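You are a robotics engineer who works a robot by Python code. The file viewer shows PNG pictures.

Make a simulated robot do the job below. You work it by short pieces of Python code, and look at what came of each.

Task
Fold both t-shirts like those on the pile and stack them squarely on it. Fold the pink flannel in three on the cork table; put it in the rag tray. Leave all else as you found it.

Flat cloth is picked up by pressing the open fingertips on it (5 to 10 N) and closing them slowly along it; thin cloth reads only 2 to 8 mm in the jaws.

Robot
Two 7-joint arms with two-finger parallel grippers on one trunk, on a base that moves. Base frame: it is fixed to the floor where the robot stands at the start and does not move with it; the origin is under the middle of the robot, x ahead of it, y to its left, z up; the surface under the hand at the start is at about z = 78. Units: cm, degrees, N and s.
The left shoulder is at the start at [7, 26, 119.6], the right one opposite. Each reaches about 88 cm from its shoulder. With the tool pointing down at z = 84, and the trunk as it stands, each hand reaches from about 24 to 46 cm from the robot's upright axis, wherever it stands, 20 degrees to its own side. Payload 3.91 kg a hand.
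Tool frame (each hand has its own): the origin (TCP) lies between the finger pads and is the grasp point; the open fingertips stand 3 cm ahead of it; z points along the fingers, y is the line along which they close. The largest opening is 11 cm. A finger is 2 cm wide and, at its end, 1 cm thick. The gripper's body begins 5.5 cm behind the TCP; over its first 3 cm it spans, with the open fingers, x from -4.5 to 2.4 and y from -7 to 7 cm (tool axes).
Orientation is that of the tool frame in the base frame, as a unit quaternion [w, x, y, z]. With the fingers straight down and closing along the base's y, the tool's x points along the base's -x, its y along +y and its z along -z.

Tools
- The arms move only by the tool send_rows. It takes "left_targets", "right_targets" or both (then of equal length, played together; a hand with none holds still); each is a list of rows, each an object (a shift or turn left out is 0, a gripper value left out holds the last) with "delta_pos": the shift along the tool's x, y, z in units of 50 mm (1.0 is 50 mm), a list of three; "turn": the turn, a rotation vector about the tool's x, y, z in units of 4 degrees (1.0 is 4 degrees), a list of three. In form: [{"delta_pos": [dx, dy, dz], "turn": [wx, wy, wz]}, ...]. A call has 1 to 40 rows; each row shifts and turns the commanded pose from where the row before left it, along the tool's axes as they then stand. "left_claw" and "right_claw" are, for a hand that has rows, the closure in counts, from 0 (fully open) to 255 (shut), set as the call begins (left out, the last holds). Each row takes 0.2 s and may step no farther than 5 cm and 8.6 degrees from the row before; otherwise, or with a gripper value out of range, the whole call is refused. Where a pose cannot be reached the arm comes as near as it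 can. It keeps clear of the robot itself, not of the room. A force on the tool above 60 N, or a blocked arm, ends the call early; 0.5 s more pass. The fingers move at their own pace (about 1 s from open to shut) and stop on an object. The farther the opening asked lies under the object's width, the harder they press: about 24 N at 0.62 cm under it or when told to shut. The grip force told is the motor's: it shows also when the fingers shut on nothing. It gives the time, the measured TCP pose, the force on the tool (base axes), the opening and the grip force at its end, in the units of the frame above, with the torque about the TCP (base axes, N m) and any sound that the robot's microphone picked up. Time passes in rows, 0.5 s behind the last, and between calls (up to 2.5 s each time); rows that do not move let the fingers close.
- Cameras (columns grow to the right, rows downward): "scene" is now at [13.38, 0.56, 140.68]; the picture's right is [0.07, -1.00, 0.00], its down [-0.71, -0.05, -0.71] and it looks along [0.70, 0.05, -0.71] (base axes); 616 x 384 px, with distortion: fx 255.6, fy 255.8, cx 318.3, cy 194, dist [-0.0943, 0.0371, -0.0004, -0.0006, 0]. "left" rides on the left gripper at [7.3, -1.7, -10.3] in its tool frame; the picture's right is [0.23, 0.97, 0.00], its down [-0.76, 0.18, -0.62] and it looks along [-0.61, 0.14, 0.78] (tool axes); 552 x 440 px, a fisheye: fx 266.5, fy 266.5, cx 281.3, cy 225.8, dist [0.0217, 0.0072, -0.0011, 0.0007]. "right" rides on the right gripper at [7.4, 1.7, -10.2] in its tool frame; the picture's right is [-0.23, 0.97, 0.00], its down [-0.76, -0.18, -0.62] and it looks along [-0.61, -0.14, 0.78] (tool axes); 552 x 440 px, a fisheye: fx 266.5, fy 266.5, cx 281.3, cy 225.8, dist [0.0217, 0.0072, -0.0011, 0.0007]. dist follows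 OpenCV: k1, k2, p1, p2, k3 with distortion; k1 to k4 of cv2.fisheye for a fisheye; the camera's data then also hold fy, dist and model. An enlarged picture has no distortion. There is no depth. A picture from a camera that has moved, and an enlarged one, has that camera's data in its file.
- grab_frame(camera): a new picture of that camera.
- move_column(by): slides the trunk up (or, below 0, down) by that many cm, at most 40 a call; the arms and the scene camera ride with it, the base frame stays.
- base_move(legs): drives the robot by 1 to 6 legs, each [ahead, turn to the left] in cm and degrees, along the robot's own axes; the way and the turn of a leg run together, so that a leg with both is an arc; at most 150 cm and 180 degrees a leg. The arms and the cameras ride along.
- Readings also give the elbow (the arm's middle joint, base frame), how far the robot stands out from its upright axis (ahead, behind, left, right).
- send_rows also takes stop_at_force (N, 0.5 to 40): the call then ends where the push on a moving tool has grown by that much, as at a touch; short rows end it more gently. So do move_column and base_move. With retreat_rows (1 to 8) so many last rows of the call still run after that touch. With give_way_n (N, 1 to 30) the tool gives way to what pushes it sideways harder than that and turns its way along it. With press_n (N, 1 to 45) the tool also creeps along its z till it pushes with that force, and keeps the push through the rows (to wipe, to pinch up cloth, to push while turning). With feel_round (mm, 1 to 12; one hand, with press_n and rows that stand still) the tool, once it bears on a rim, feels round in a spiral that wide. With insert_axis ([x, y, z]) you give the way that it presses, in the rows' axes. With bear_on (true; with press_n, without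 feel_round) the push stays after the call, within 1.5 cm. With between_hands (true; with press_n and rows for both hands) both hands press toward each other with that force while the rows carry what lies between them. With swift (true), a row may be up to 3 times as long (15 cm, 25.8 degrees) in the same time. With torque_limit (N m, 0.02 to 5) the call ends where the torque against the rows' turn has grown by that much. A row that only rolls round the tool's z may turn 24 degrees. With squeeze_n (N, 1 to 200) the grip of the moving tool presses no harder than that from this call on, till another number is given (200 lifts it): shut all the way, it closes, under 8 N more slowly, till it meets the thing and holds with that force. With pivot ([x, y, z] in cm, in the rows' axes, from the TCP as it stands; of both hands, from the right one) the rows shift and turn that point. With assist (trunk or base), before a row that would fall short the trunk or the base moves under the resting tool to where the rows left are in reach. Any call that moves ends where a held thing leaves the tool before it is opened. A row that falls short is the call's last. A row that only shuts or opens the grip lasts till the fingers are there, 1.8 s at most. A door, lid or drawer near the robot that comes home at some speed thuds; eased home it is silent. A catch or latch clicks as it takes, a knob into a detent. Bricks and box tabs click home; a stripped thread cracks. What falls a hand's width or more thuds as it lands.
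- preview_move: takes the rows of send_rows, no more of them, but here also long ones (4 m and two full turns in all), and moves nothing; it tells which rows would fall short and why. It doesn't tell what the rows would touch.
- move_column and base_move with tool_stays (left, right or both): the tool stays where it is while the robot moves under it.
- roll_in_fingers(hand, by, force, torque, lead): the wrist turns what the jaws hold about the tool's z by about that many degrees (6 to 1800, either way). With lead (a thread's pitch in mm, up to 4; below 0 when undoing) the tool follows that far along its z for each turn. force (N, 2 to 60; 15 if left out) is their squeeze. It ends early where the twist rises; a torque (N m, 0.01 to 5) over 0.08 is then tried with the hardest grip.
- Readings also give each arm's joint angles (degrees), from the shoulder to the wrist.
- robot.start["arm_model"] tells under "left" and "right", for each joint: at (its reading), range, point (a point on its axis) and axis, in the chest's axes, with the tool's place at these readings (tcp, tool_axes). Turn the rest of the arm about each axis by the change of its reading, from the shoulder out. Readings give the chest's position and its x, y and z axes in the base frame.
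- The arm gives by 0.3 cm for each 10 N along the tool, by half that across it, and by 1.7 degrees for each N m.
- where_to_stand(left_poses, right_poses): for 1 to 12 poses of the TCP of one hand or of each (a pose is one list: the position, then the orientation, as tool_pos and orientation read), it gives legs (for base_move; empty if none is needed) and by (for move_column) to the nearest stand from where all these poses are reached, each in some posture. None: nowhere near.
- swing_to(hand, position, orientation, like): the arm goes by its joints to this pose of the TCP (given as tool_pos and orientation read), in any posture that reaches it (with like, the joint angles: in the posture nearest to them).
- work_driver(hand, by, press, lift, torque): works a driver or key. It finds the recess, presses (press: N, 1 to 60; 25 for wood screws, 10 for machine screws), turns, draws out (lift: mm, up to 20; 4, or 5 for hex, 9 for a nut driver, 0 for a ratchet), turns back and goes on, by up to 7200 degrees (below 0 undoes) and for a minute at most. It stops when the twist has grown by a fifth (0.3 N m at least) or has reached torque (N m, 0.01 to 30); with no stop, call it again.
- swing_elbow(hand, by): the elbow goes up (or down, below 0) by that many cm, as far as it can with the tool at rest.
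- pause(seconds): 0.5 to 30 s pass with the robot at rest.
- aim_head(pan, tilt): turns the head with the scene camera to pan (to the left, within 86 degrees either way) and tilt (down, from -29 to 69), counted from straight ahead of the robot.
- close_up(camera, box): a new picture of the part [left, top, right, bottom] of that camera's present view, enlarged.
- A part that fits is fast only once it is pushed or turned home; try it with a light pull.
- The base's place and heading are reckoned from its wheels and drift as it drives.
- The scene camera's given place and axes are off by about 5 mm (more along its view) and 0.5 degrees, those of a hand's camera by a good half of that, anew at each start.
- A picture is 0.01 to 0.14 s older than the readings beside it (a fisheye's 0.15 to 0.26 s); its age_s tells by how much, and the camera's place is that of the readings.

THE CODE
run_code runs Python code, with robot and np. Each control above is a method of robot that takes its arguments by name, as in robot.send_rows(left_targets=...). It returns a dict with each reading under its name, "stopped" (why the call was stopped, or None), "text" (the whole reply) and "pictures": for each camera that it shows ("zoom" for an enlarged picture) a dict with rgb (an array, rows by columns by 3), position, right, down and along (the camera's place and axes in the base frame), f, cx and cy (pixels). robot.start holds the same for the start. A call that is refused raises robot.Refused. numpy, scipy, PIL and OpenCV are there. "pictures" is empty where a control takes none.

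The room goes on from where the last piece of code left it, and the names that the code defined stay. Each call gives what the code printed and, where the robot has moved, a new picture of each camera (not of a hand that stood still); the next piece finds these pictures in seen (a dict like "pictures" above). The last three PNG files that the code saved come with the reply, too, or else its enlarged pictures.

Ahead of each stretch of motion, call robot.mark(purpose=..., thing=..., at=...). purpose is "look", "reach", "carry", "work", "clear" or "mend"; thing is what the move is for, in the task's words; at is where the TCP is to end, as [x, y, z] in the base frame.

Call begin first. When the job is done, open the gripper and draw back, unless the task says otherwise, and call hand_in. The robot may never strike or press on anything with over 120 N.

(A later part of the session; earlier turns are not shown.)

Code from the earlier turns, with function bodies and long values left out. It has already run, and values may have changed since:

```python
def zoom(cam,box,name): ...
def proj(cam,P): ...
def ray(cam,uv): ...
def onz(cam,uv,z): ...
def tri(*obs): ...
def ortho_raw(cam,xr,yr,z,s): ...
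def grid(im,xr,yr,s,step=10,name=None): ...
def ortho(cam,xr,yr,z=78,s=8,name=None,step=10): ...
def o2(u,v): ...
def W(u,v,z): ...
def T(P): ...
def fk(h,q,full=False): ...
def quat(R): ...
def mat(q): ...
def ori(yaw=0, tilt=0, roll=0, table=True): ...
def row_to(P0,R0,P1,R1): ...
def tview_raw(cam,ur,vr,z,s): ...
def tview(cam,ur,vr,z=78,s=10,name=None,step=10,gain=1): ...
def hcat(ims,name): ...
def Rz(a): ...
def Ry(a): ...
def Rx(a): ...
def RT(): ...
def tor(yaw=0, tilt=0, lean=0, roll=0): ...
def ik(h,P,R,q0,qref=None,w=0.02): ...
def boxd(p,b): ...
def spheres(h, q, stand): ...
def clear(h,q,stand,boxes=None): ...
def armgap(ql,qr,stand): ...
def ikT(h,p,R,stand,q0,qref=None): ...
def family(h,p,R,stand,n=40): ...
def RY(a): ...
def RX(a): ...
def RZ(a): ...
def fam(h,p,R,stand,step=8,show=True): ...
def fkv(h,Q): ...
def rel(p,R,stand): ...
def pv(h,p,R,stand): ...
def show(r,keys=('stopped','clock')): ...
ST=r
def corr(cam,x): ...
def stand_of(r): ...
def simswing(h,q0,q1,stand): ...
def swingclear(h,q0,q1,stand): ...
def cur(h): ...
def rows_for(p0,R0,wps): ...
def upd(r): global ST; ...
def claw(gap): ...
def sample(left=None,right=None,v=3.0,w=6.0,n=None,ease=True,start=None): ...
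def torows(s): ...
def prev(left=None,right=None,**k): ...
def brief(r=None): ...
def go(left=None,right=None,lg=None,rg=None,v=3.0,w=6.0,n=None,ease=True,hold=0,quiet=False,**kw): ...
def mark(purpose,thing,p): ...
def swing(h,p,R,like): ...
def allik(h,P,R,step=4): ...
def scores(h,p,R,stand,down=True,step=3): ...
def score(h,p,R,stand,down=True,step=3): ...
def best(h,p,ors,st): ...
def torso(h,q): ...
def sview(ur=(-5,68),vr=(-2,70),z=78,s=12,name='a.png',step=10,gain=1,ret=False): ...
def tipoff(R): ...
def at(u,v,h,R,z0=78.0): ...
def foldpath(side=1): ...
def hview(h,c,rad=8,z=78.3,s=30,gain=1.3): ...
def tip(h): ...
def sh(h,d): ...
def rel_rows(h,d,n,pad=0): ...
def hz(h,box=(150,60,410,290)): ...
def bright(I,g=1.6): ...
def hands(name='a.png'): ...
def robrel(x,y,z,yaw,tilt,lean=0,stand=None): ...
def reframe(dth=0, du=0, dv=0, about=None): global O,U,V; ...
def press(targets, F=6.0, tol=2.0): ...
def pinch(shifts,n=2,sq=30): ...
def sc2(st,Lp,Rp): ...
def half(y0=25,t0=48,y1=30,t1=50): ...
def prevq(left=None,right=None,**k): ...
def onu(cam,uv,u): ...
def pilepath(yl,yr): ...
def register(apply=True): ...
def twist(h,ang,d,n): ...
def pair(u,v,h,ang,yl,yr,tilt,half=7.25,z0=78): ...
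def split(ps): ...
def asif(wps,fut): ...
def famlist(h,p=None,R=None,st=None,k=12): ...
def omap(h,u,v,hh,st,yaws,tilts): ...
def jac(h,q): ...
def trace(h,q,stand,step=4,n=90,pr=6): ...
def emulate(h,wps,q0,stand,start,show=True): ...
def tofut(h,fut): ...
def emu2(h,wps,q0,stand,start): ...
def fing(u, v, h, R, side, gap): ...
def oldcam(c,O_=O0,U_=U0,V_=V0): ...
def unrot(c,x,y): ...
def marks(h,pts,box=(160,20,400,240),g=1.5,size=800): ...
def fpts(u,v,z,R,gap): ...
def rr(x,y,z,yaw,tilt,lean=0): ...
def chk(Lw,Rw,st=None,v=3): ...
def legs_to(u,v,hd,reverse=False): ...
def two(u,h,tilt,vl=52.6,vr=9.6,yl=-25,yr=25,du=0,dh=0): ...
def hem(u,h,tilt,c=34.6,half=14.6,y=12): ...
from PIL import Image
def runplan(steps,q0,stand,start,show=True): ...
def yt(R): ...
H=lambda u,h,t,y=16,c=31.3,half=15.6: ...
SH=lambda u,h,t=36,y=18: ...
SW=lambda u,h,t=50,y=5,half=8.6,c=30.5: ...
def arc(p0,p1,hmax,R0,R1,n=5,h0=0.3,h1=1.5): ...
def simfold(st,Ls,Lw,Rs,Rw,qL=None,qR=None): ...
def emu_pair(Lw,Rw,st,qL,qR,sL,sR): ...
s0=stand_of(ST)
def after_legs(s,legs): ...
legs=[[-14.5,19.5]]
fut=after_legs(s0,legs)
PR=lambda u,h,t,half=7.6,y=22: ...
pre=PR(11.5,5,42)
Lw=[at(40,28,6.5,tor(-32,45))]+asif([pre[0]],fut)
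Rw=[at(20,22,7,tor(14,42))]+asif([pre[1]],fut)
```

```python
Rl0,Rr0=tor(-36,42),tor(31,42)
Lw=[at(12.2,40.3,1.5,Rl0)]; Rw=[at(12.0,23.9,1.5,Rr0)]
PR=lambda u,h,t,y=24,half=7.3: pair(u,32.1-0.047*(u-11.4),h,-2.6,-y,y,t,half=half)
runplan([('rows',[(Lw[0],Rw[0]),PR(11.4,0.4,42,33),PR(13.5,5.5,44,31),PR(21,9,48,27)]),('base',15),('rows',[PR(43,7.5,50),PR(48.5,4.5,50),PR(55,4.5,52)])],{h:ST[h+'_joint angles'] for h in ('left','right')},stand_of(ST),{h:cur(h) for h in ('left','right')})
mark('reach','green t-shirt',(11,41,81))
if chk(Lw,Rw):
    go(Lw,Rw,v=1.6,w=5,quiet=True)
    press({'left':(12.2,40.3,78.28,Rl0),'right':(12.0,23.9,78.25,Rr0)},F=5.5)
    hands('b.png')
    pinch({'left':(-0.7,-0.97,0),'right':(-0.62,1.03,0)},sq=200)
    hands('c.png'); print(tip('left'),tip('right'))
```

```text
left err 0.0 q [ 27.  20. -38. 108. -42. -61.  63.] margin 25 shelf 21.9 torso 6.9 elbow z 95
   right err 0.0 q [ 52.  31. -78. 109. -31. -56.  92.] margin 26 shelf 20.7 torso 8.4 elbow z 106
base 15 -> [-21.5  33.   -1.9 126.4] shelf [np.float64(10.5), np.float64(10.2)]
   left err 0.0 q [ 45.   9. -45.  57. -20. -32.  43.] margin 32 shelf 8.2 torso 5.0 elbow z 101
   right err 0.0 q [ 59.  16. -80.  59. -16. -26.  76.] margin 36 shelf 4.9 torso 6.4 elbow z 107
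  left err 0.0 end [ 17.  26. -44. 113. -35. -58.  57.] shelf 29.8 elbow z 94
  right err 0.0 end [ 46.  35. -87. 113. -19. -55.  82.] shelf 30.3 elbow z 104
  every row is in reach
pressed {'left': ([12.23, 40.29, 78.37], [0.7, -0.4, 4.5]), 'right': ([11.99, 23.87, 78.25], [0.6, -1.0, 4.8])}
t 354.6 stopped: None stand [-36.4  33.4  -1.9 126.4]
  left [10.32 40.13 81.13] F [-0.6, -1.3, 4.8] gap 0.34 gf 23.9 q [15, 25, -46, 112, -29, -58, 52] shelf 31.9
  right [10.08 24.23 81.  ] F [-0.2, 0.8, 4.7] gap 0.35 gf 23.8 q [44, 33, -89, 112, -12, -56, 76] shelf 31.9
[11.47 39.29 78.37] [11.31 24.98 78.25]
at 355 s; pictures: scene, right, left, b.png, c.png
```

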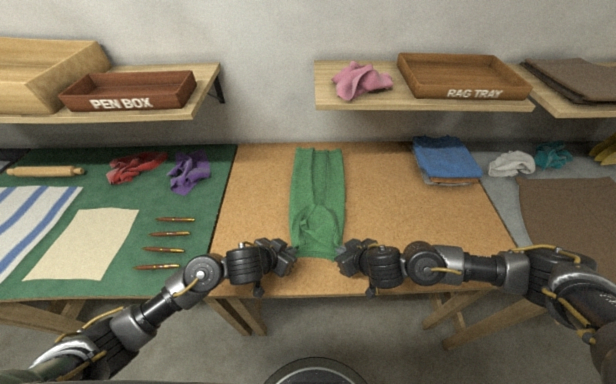

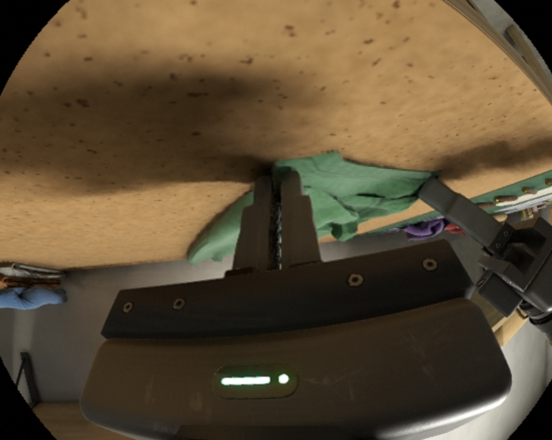

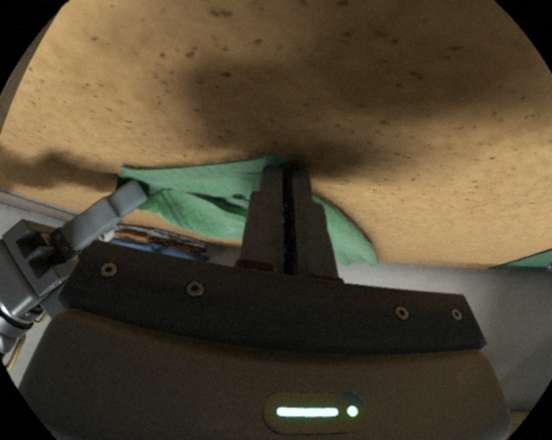

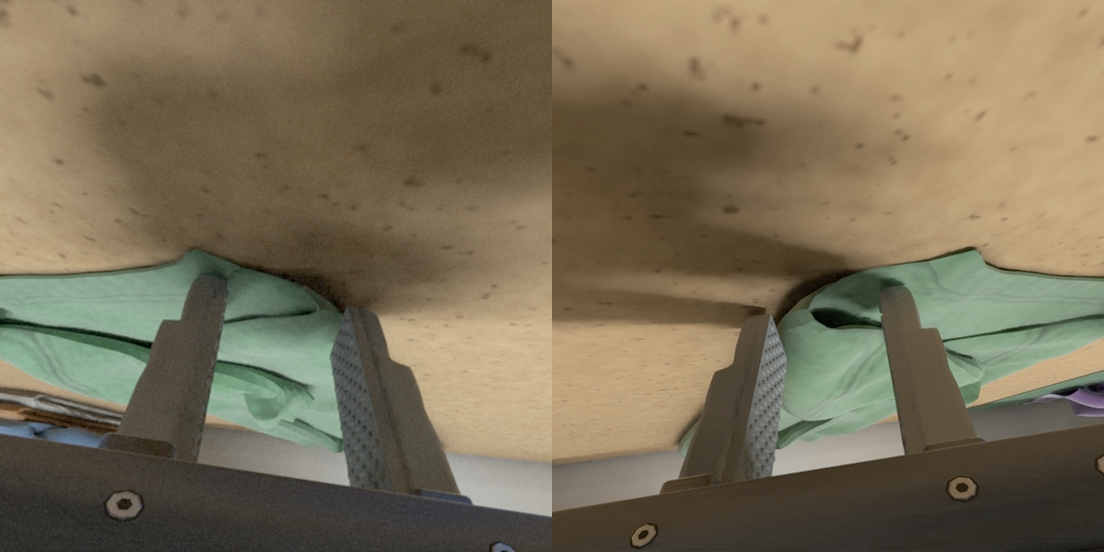

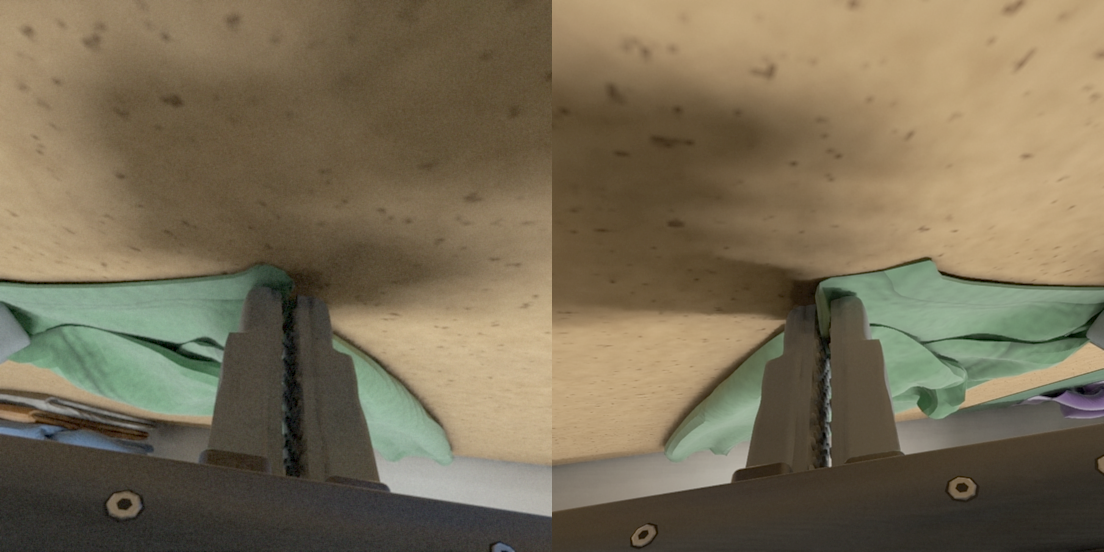

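```python
PR=lambda u,h,t,y=24,half=7.15: pair(u,32.13-0.047*(u-11.4),h,-2.0,-y,y,t,half=half)
mark('work','green t-shirt',(48,37.5,85))
Lw,Rw=split([PR(12.0,3.5,43,32),PR(15,8.5,46,29),PR(21,11.5,49,26)])
if chk(Lw,Rw):
    go(Lw,Rw,v=2.0)
    sview((0,66),(10,54),name='c.png',s=12,step=5)
    upd(robot.base_move(legs=[[14,0]],stop_at_force=15)); brief()
    register()
    sview((0,66),(10,54),name='a.png',s=12,step=5)
    hcat([Image.open('c.png'),Image.open('a.png')],'a.png')
    hcat([bright(Image.fromarray(robot.grab_frame(camera=h)['pictures'][h]['rgb']).rotate(180)) for h in ('left','right')],'b.png'); print(tip('left'),tip('right'))
```

```text
left err 0.0 end [ 28.  19. -36. 111. -49. -65.  70.] shelf 20.9 elbow z 95
  right err 0.0 end [ 55.  31. -77. 112. -37. -58.  99.] shelf 19.4 elbow z 107
  every row is in reach
t 356.9 stopped: None stand [-36.3  33.4  -1.8 126.4]
  left [19.83 39.61 91.81] F [-0.1, -0.2, -0.4] gap 0.32 gf 24.0 q [28, 18, -36, 111, -49, -65, 70] shelf 21.0
  right [19.28 23.87 91.77] F [-0.3, -0.2, -0.5] gap 0.35 gf 24.0 q [55, 30, -77, 111, -37, -58, 99] shelf 19.5
t 360.3 stopped: None stand [-22.1  32.9  -1.7 126.4]
  left [33.94 39.19 91.72] F [0.1, -0.2, 0.1] gap 0.32 gf 23.5 q [28, 18, -36, 111, -49, -65, 70] shelf 10.0
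  right [33.43 23.45 91.69] F [-0.1, 0.0, -0.4] gap 0.35 gf 24.2 q [55, 30, -77, 111, -37, -58, 99] shelf 9.9
register [ 0.2  -0.17 -0.01] n 47 inliers [23, 10, 0]
[35.71 38.35 89.13] [35.21 24.1  89.11]
at 361 s; pictures: scene, right, left, c.png, a.png, b.png
```

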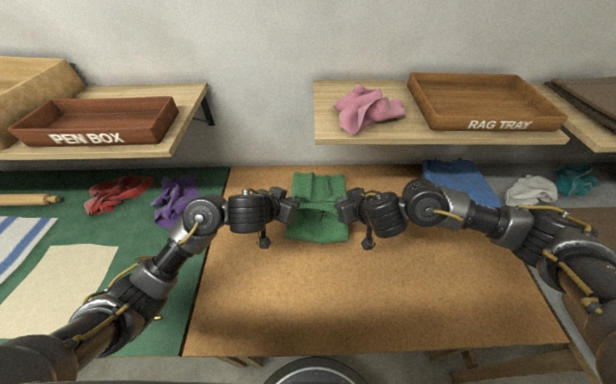

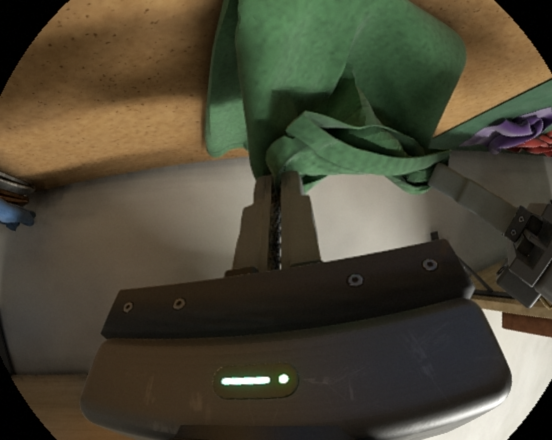

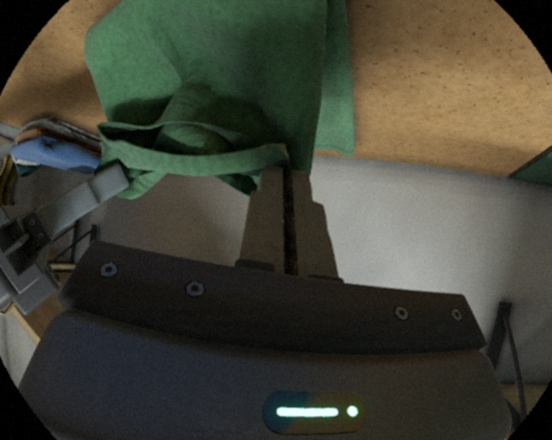

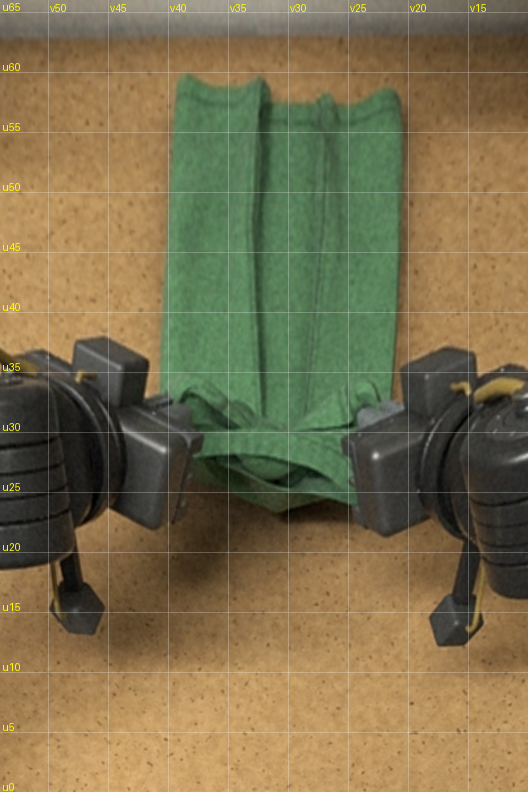

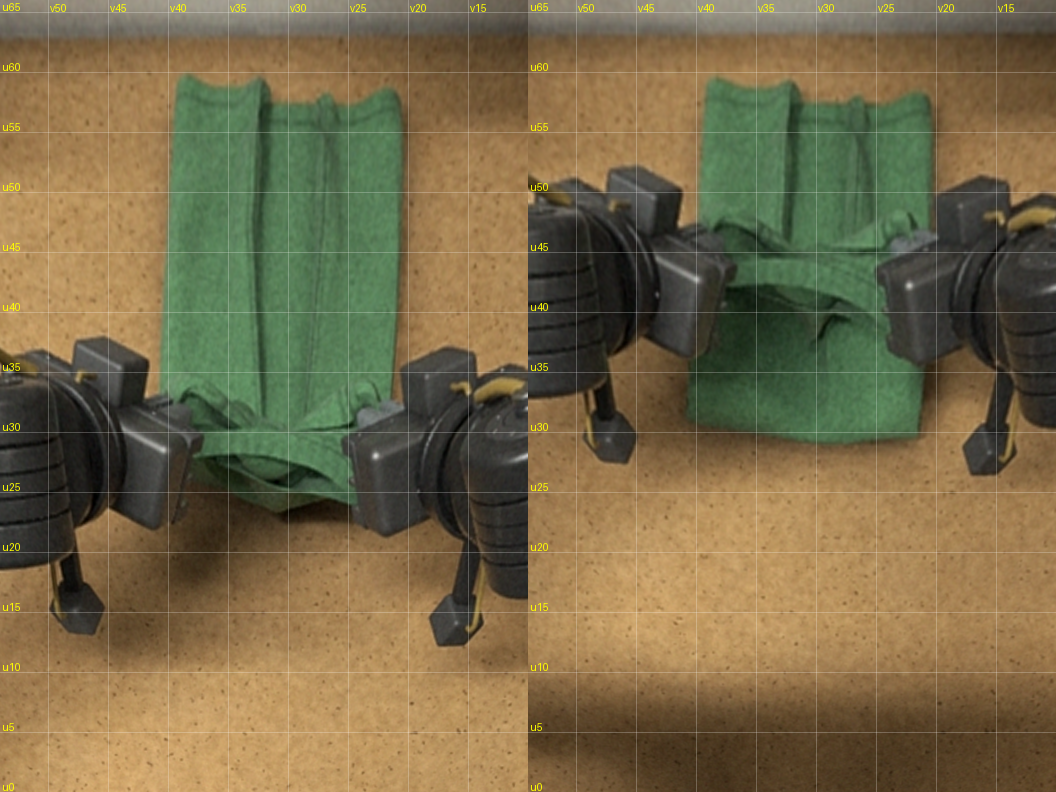

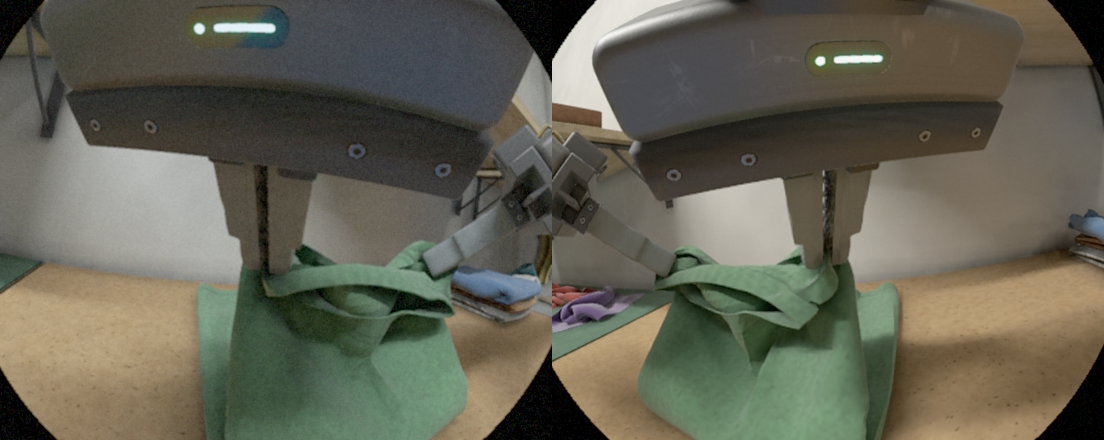

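```python
Lw,Rw=split([PR(43,9,50,25),PR(49,5.2,49,25)])
if chk(Lw,Rw):
    go(Lw,Rw,v=1.8)
    sview((20,66),(10,52),name='a.png',s=20,step=2)
    hcat([bright(Image.fromarray(robot.grab_frame(camera=h)['pictures'][h]['rgb']).rotate(180)) for h in ('left','right')],'b.png'); print(tip('left'),tip('right'))
```

```text
left err 0.0 end [ 40.  14. -45.  75. -25. -44.  49.] shelf 8.7 elbow z 99
  right err 0.0 end [ 58.  22. -80.  75. -21. -35.  81.] shelf 4.7 elbow z 107
  every row is in reach
t 363.1 stopped: None stand [-22.   33.1  -1.9 126.4]
  left [47.55 38.28 85.85] F [-0.2, -0.1, 0.0] gap 0.32 gf 24.2 q [39, 13, -44, 75, -25, -44, 48] shelf 9.5
  right [47.07 22.57 85.83] F [0.0, 0.2, 0.1] gap 0.35 gf 24.0 q [57, 21, -79, 75, -21, -35, 80] shelf 5.0
[49.11 37.48 83.29] [48.68 23.24 83.26]
at 363 s; pictures: scene, right, left, a.png, b.png
```

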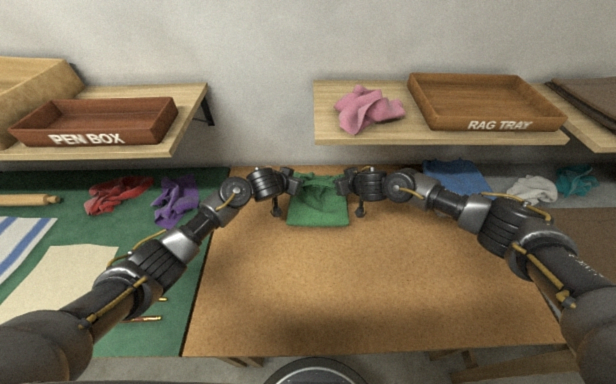

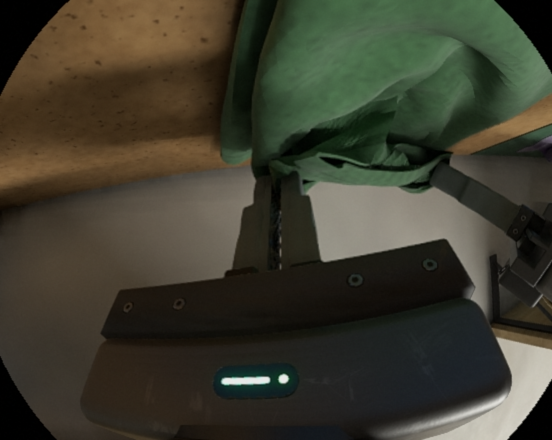

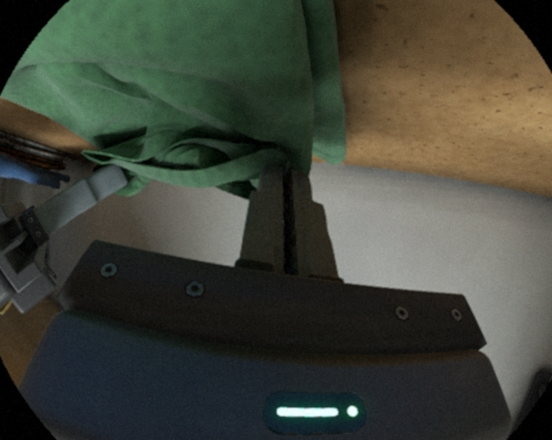

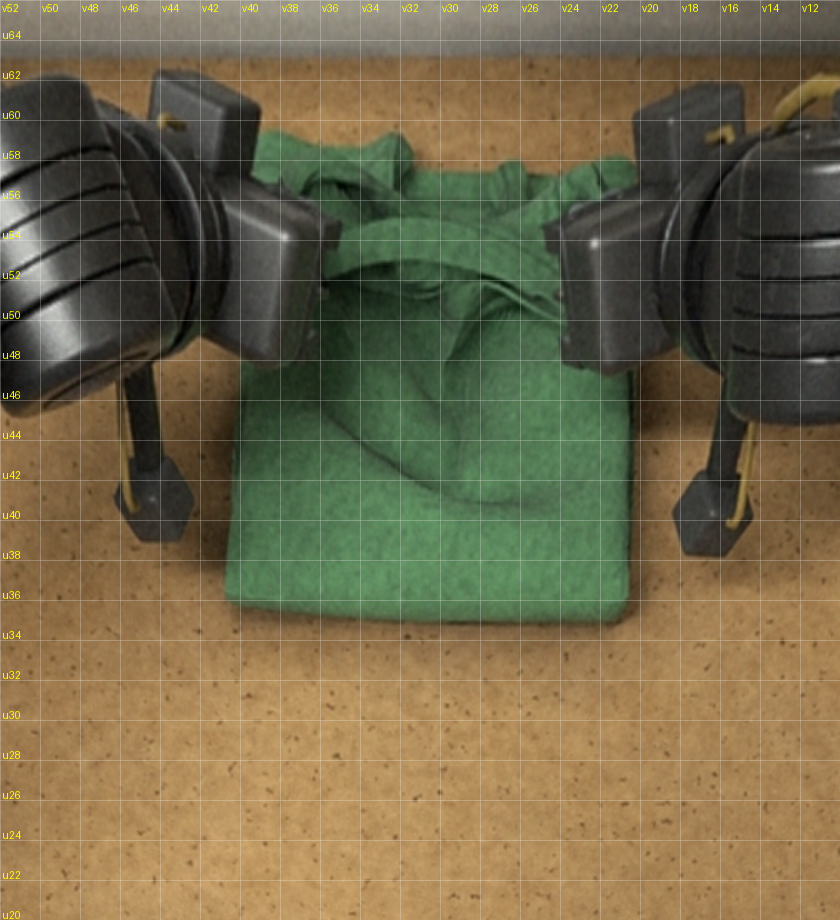

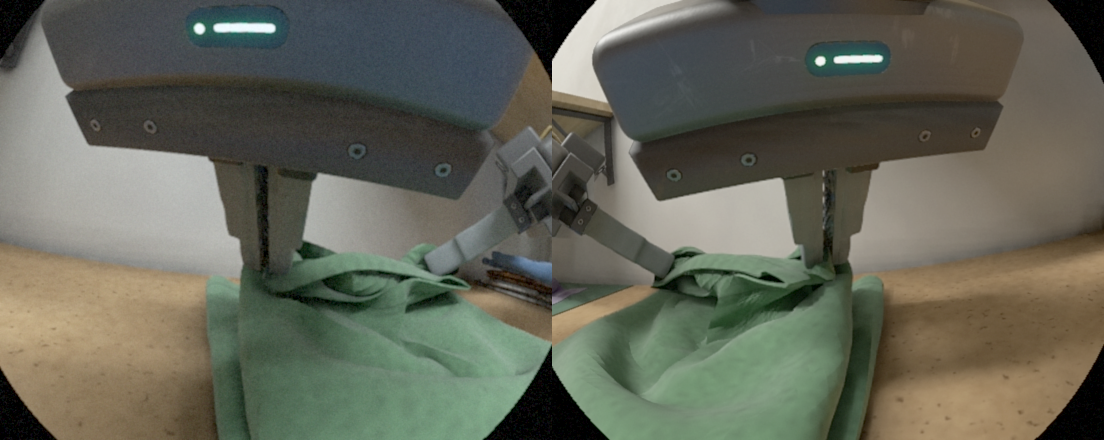

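```python
mark('clear','green t-shirt',(48,39,85.5))
Lw,Rw=split([PR(49.6,4.9,49,25,half=7.9)])
go(Lw,Rw,lg=3.4,rg=3.4,v=0.3,ease=False,hold=2)
sview((30,66),(14,48),name='a.png',s=26,step=2,gain=1.3)
hcat([bright(Image.fromarray(robot.close_up(camera=h,box=b)['pictures']['zoom']['rgb']).rotate(180),1.7) for h,b in (('left',[90,50,370,260]),('right',[190,50,470,260]))],'b.png'); print(tip('left'),tip('right'))
```

```text
t 364.6 stopped: None stand [-22.   33.1  -1.9 126.4]
  left [48.36 39.06 85.49] F [0.1, -0.1, 0.2] gap 3.42 gf 0.0 q [40, 13, -44, 73, -24, -42, 48] shelf 9.2
  right [47.72 21.73 85.51] F [-0.1, -0.1, 0.3] gap 3.46 gf 0.1 q [58, 22, -80, 74, -20, -33, 80] shelf 5.0
[49.92 38.27 82.92] [49.32 22.43 82.94]
at 365 s; pictures: scene, right, left, a.png, b.png
```

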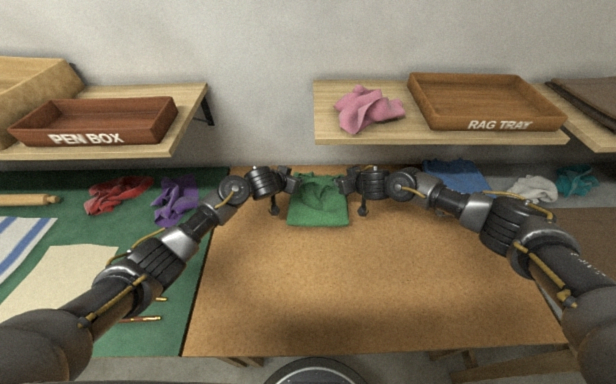

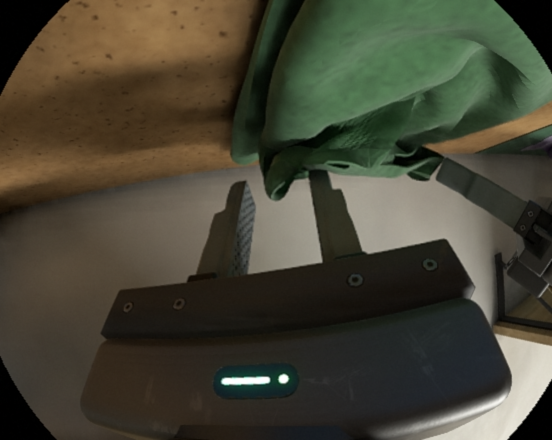

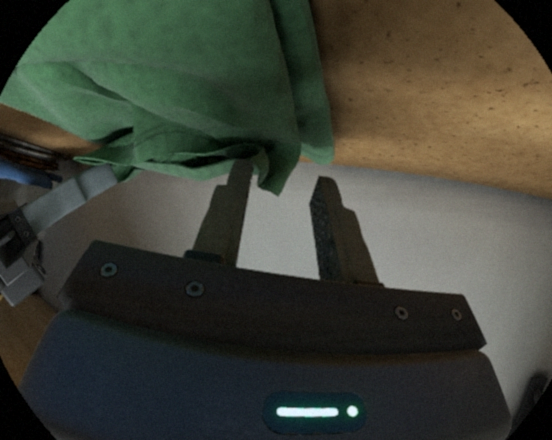

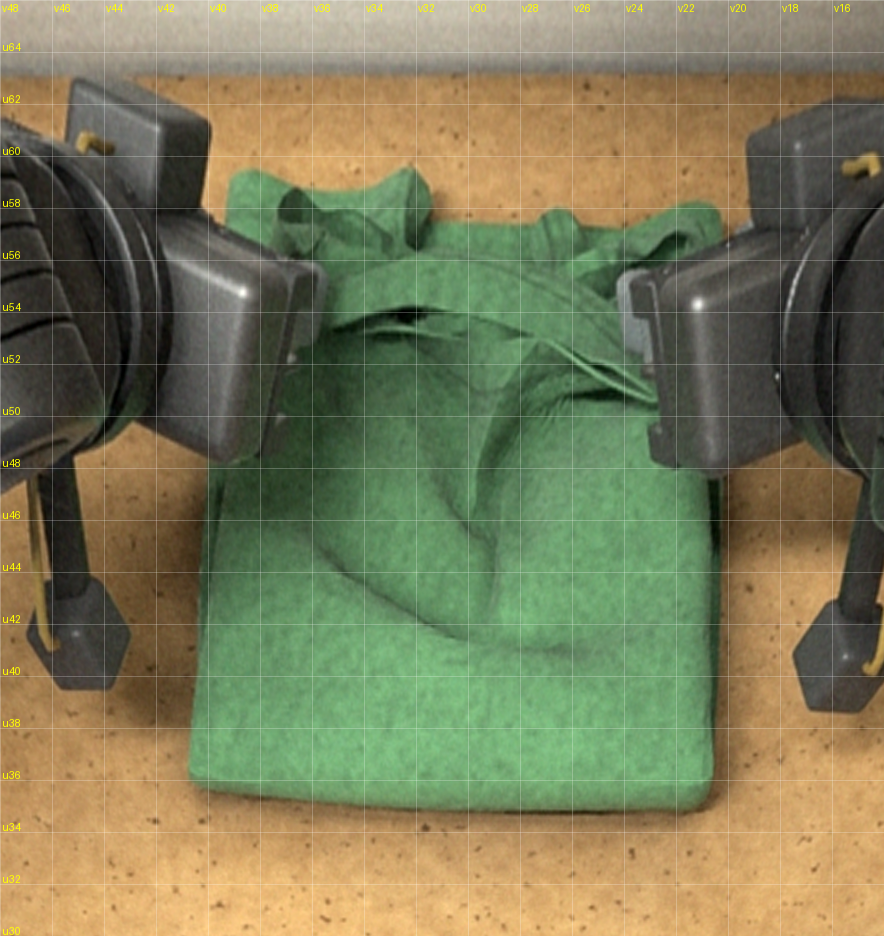

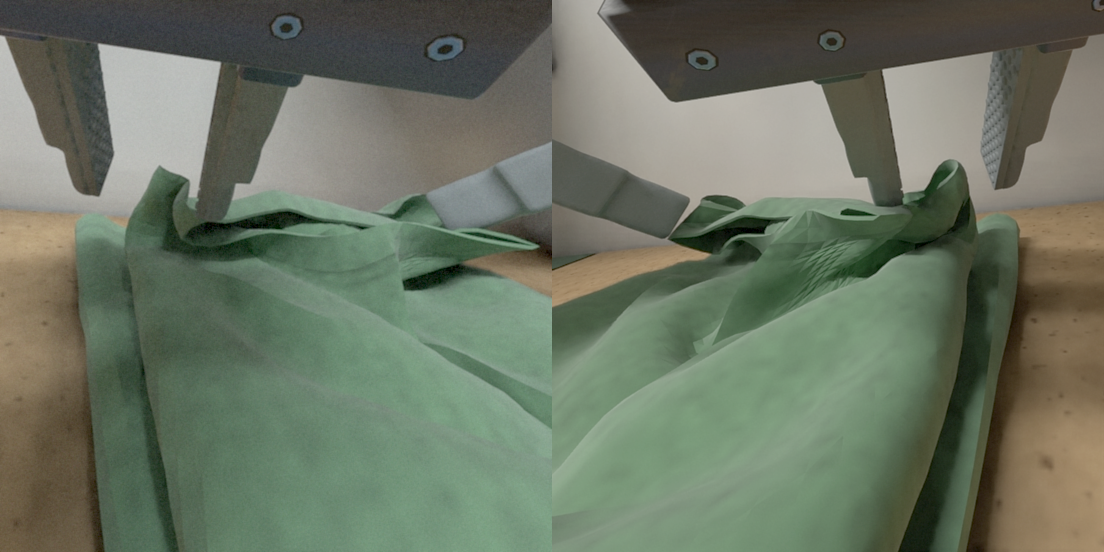

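```python
mark('work','green t-shirt',(55.5,38.8,86.5))
Lw,Rw=split([PR(53,4.5,50,25,half=7.8),PR(56.3,4.0,51,25,half=7.8),PR(57.3,5.8,54,25,half=8.8)])
if chk(Lw,Rw):
    go(Lw,Rw,v=1.2,stop_at_force=6)
    sview((30,66),(14,48),name='a.png',s=26,step=2,gain=1.3)
    hcat([bright(Image.fromarray(robot.close_up(camera=h,box=b)['pictures']['zoom']['rgb']).rotate(180),1.7) for h,b in (('left',[70,10,370,230]),('right',[190,10,490,230]))],'b.png'); print(tip('left'),tip('right'))
```

```text
left err 0.0 end [ 48.   8. -44.  51. -20. -27.  41.] shelf 6.1 elbow z 103
  right err 0.0 end [ 61.  15. -80.  52. -15. -18.  75.] shelf 3.6 elbow z 109
  every row is in reach
t 368.5 stopped: None stand [-22.   33.1  -1.9 126.4]
  left [55.95 39.63 86.17] F [-0.1, 0.3, 0.1] gap 3.42 gf 0.1 q [49, 8, -43, 50, -21, -27, 40] shelf 6.0
  right [55.17 20.4  86.2 ] F [0.1, 0.1, -0.4] gap 3.46 gf 0.0 q [60, 15, -78, 52, -16, -19, 73] shelf 3.6
[57.67 38.76 83.74] [56.97 21.16 83.78]
at 369 s; pictures: scene, right, left, a.png, b.png
```

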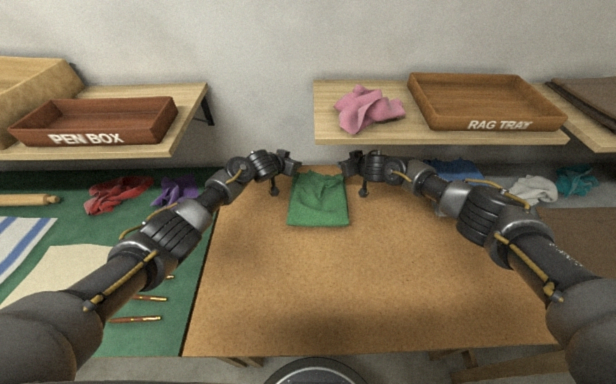

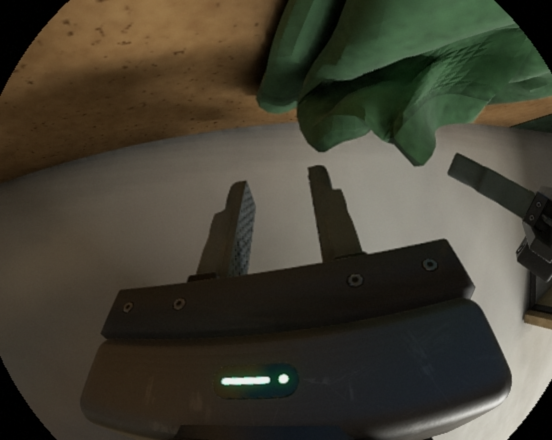

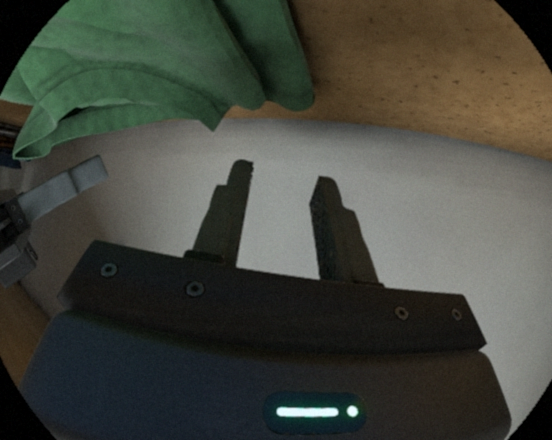

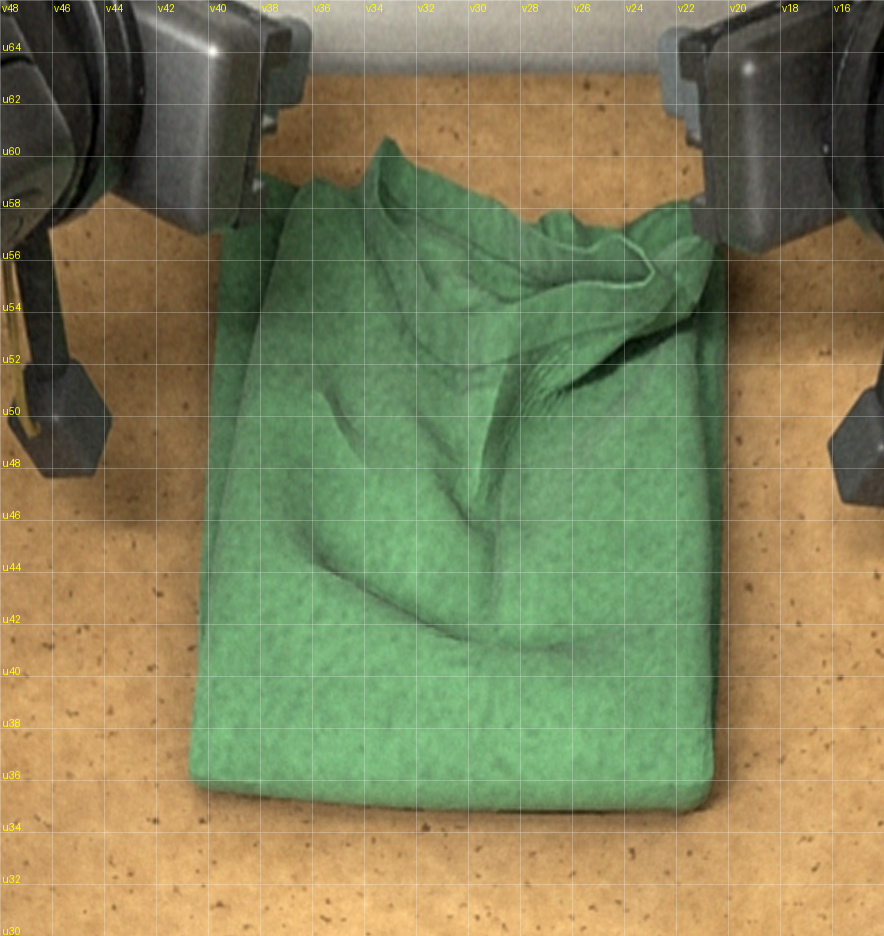

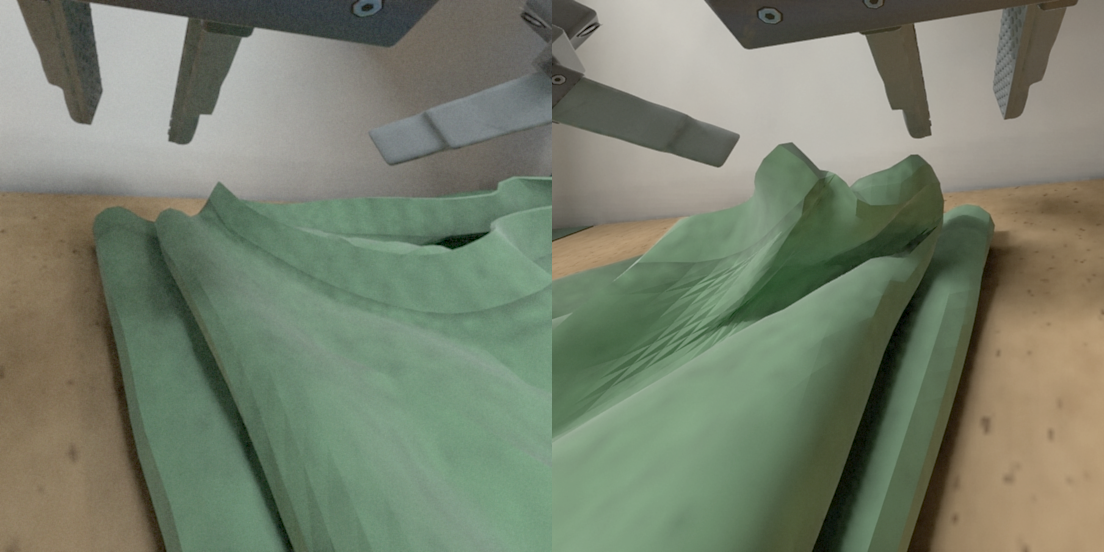

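```python
Rr=tor(18,51)
Rw=[at(55,17.8,5.4,tor(22,54)),at(48,18.2,5.2,tor(20,52)),at(45.8,22.6,4.6,Rr),at(48.5,23.6,4.1,Rr),at(52.5,23.4,3.7,Rr),at(56.6,22.9,2.8,Rr)]
mark('mend','green t-shirt',(55,22.4,83.3))
if chk(None,Rw):
    go(None,Rw,rg=2.6,v=1.7,stop_at_force=6)
    sview((30,66),(14,48),name='a.png',s=26,step=2,gain=1.3)
    hcat([bright(Image.fromarray(robot.close_up(camera=h,box=b)['pictures']['zoom']['rgb']).rotate(180),1.7) for h,b in (('left',[0,10,370,230]),('right',[190,40,490,260]))],'b.png'); print(tip('left'),tip('right'))
```

```text
right err 0.0 end [ 59.   9. -78.  46. -15. -23.  75.] shelf 3.9 elbow z 107
  every row is in reach
t 380.0 stopped: None stand [-22.   33.1  -1.9 126.4]
  left [55.9  39.63 86.15] F [0.1, 0.3, 0.0] gap 3.42 gf 0.1 q [49, 8, -45, 50, -21, -27, 42] shelf 6.0
  right [54.85 22.31 83.28] F [0.1, 0.2, 0.2] gap 2.54 gf 0.0 q [59, 9, -80, 46, -14, -22, 76] shelf 5.5
[57.62 38.75 83.72] [56.6  22.88 80.78]
at 380 s; pictures: scene, right, a.png, b.png
```

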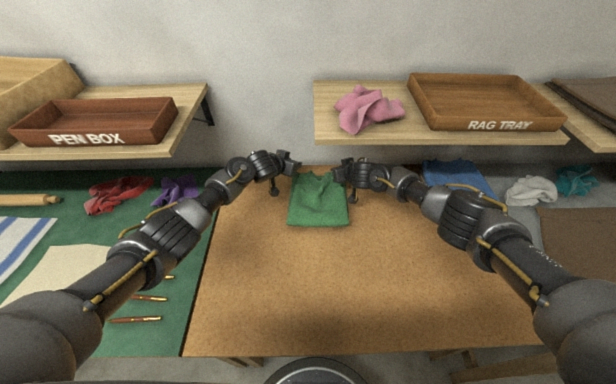

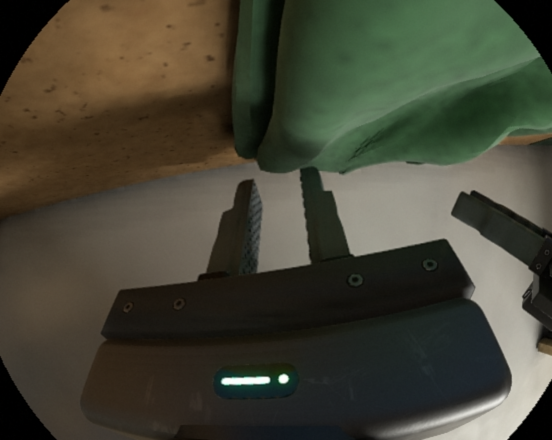

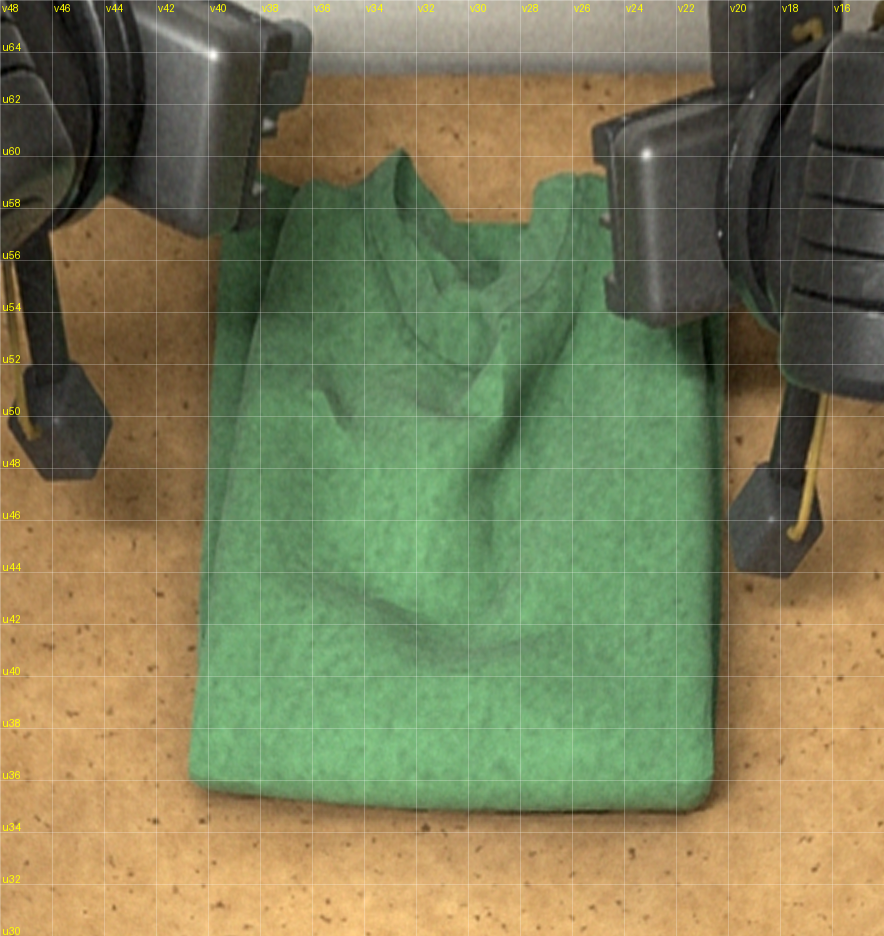

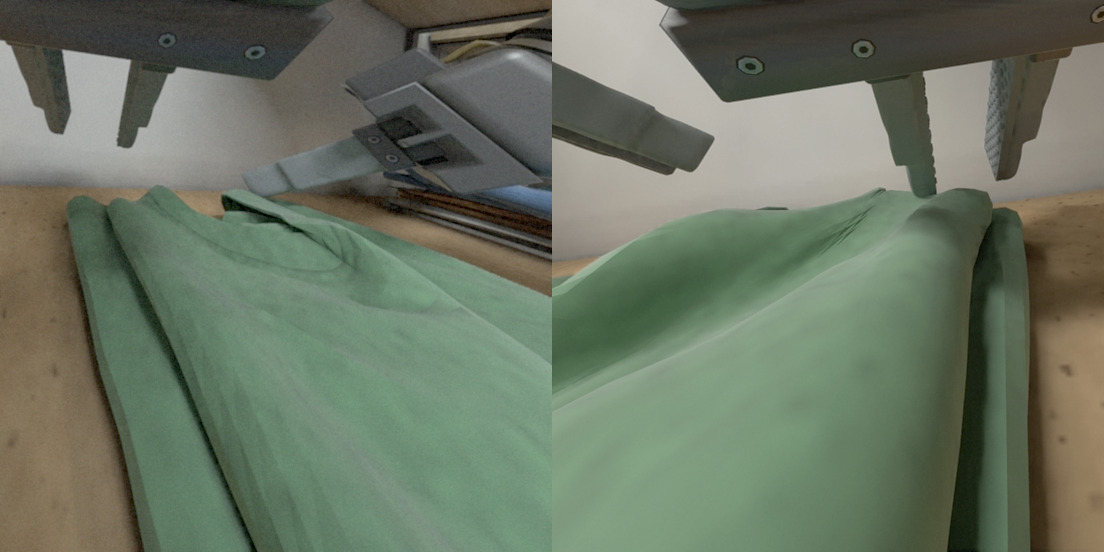

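```python
Rl0,Rr0=tor(-26,48),tor(23,48)
def gc(u_out,v_out,R,gap,side):
    y=R[:,1][:2]; return np.array([u_out,v_out])-side*y*gap/2
Lo,Ro=(54.7,40.0),(54.1,19.8)
l1=gc(*Lo,Rl0,7.4,1); l2=gc(*Lo,Rl0,4.7,1); r1=gc(*Ro,Rr0,6.0,-1); r2=gc(*Ro,Rr0,4.7,-1); print(l1,l2,r1,r2)
Lw=[at(55.5,37.8,5.0,tor(-26,51)),at(l1[0],l1[1],4.2,Rl0),at(l1[0],l1[1],1.4,Rl0)]
Rw=[at(56,22.7,4.2,tor(20,51)),at(r1[0],r1[1],4.3,Rr0),at(r1[0],r1[1],1.4,Rr0)]
mark('reach','green t-shirt',(52,38.6,81.3))
if chk(Lw,Rw):
    go(Lw,Rw,lg=7.4,rg=6.0,v=1.4)
    go([at(l2[0],l2[1],1.4,Rl0)],[at(r2[0],r2[1],1.4,Rr0)],lg=4.7,rg=4.7,v=0.7,ease=False,hold=1)
    sview((30,66),(14,48),name='a.png',s=26,step=2,gain=1.3)
    hcat([bright(Image.fromarray(robot.close_up(camera=h,box=b)['pictures']['zoom']['rgb']).rotate(180),1.7) for h,b in (('left',[70,40,370,260]),('right',[190,40,490,260]))],'b.png'); print(tip('left'),tip('right'))
```

```text
[53.08 36.67] [53.67 37.89] [52.93 22.56] [53.18 21.96]
  left err 0.0 end [ 44.   7. -47.  55. -19. -34.  44.] shelf 6.6 elbow z 101
  right err 0.0 end [ 58.  14. -80.  55. -19. -23.  76.] shelf 4.0 elbow z 107
  every row is in reach
t 381.8 stopped: None stand [-22.   33.1  -1.9 126.4]
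  left [51.58 37.4  82.03] F [0.1, 0.0, 0.7] gap 7.42 gf 0.1 q [44, 7, -46, 55, -19, -34, 43] shelf 10.0
  right [51.35 21.94 82.06] F [0.5, 0.1, 0.7] gap 5.95 gf 0.0 q [58, 14, -81, 56, -19, -24, 76] shelf 6.1
t 382.9 stopped: None stand [-22.   33.1  -1.9 126.4]
  left [52.13 38.61 81.96] F [-0.1, 0.0, 0.5] gap 4.72 gf 0.2 q [44, 8, -45, 54, -20, -33, 43] shelf 9.5
  right [51.7  21.23 82.  ] F [0.1, 0.2, 0.4] gap 4.66 gf 0.1 q [58, 15, -80, 54, -19, -22, 76] shelf 6.0
[53.66 37.86 79.36] [53.25 21.89 79.39]
at 383 s; pictures: scene, right, left, a.png, b.png
```

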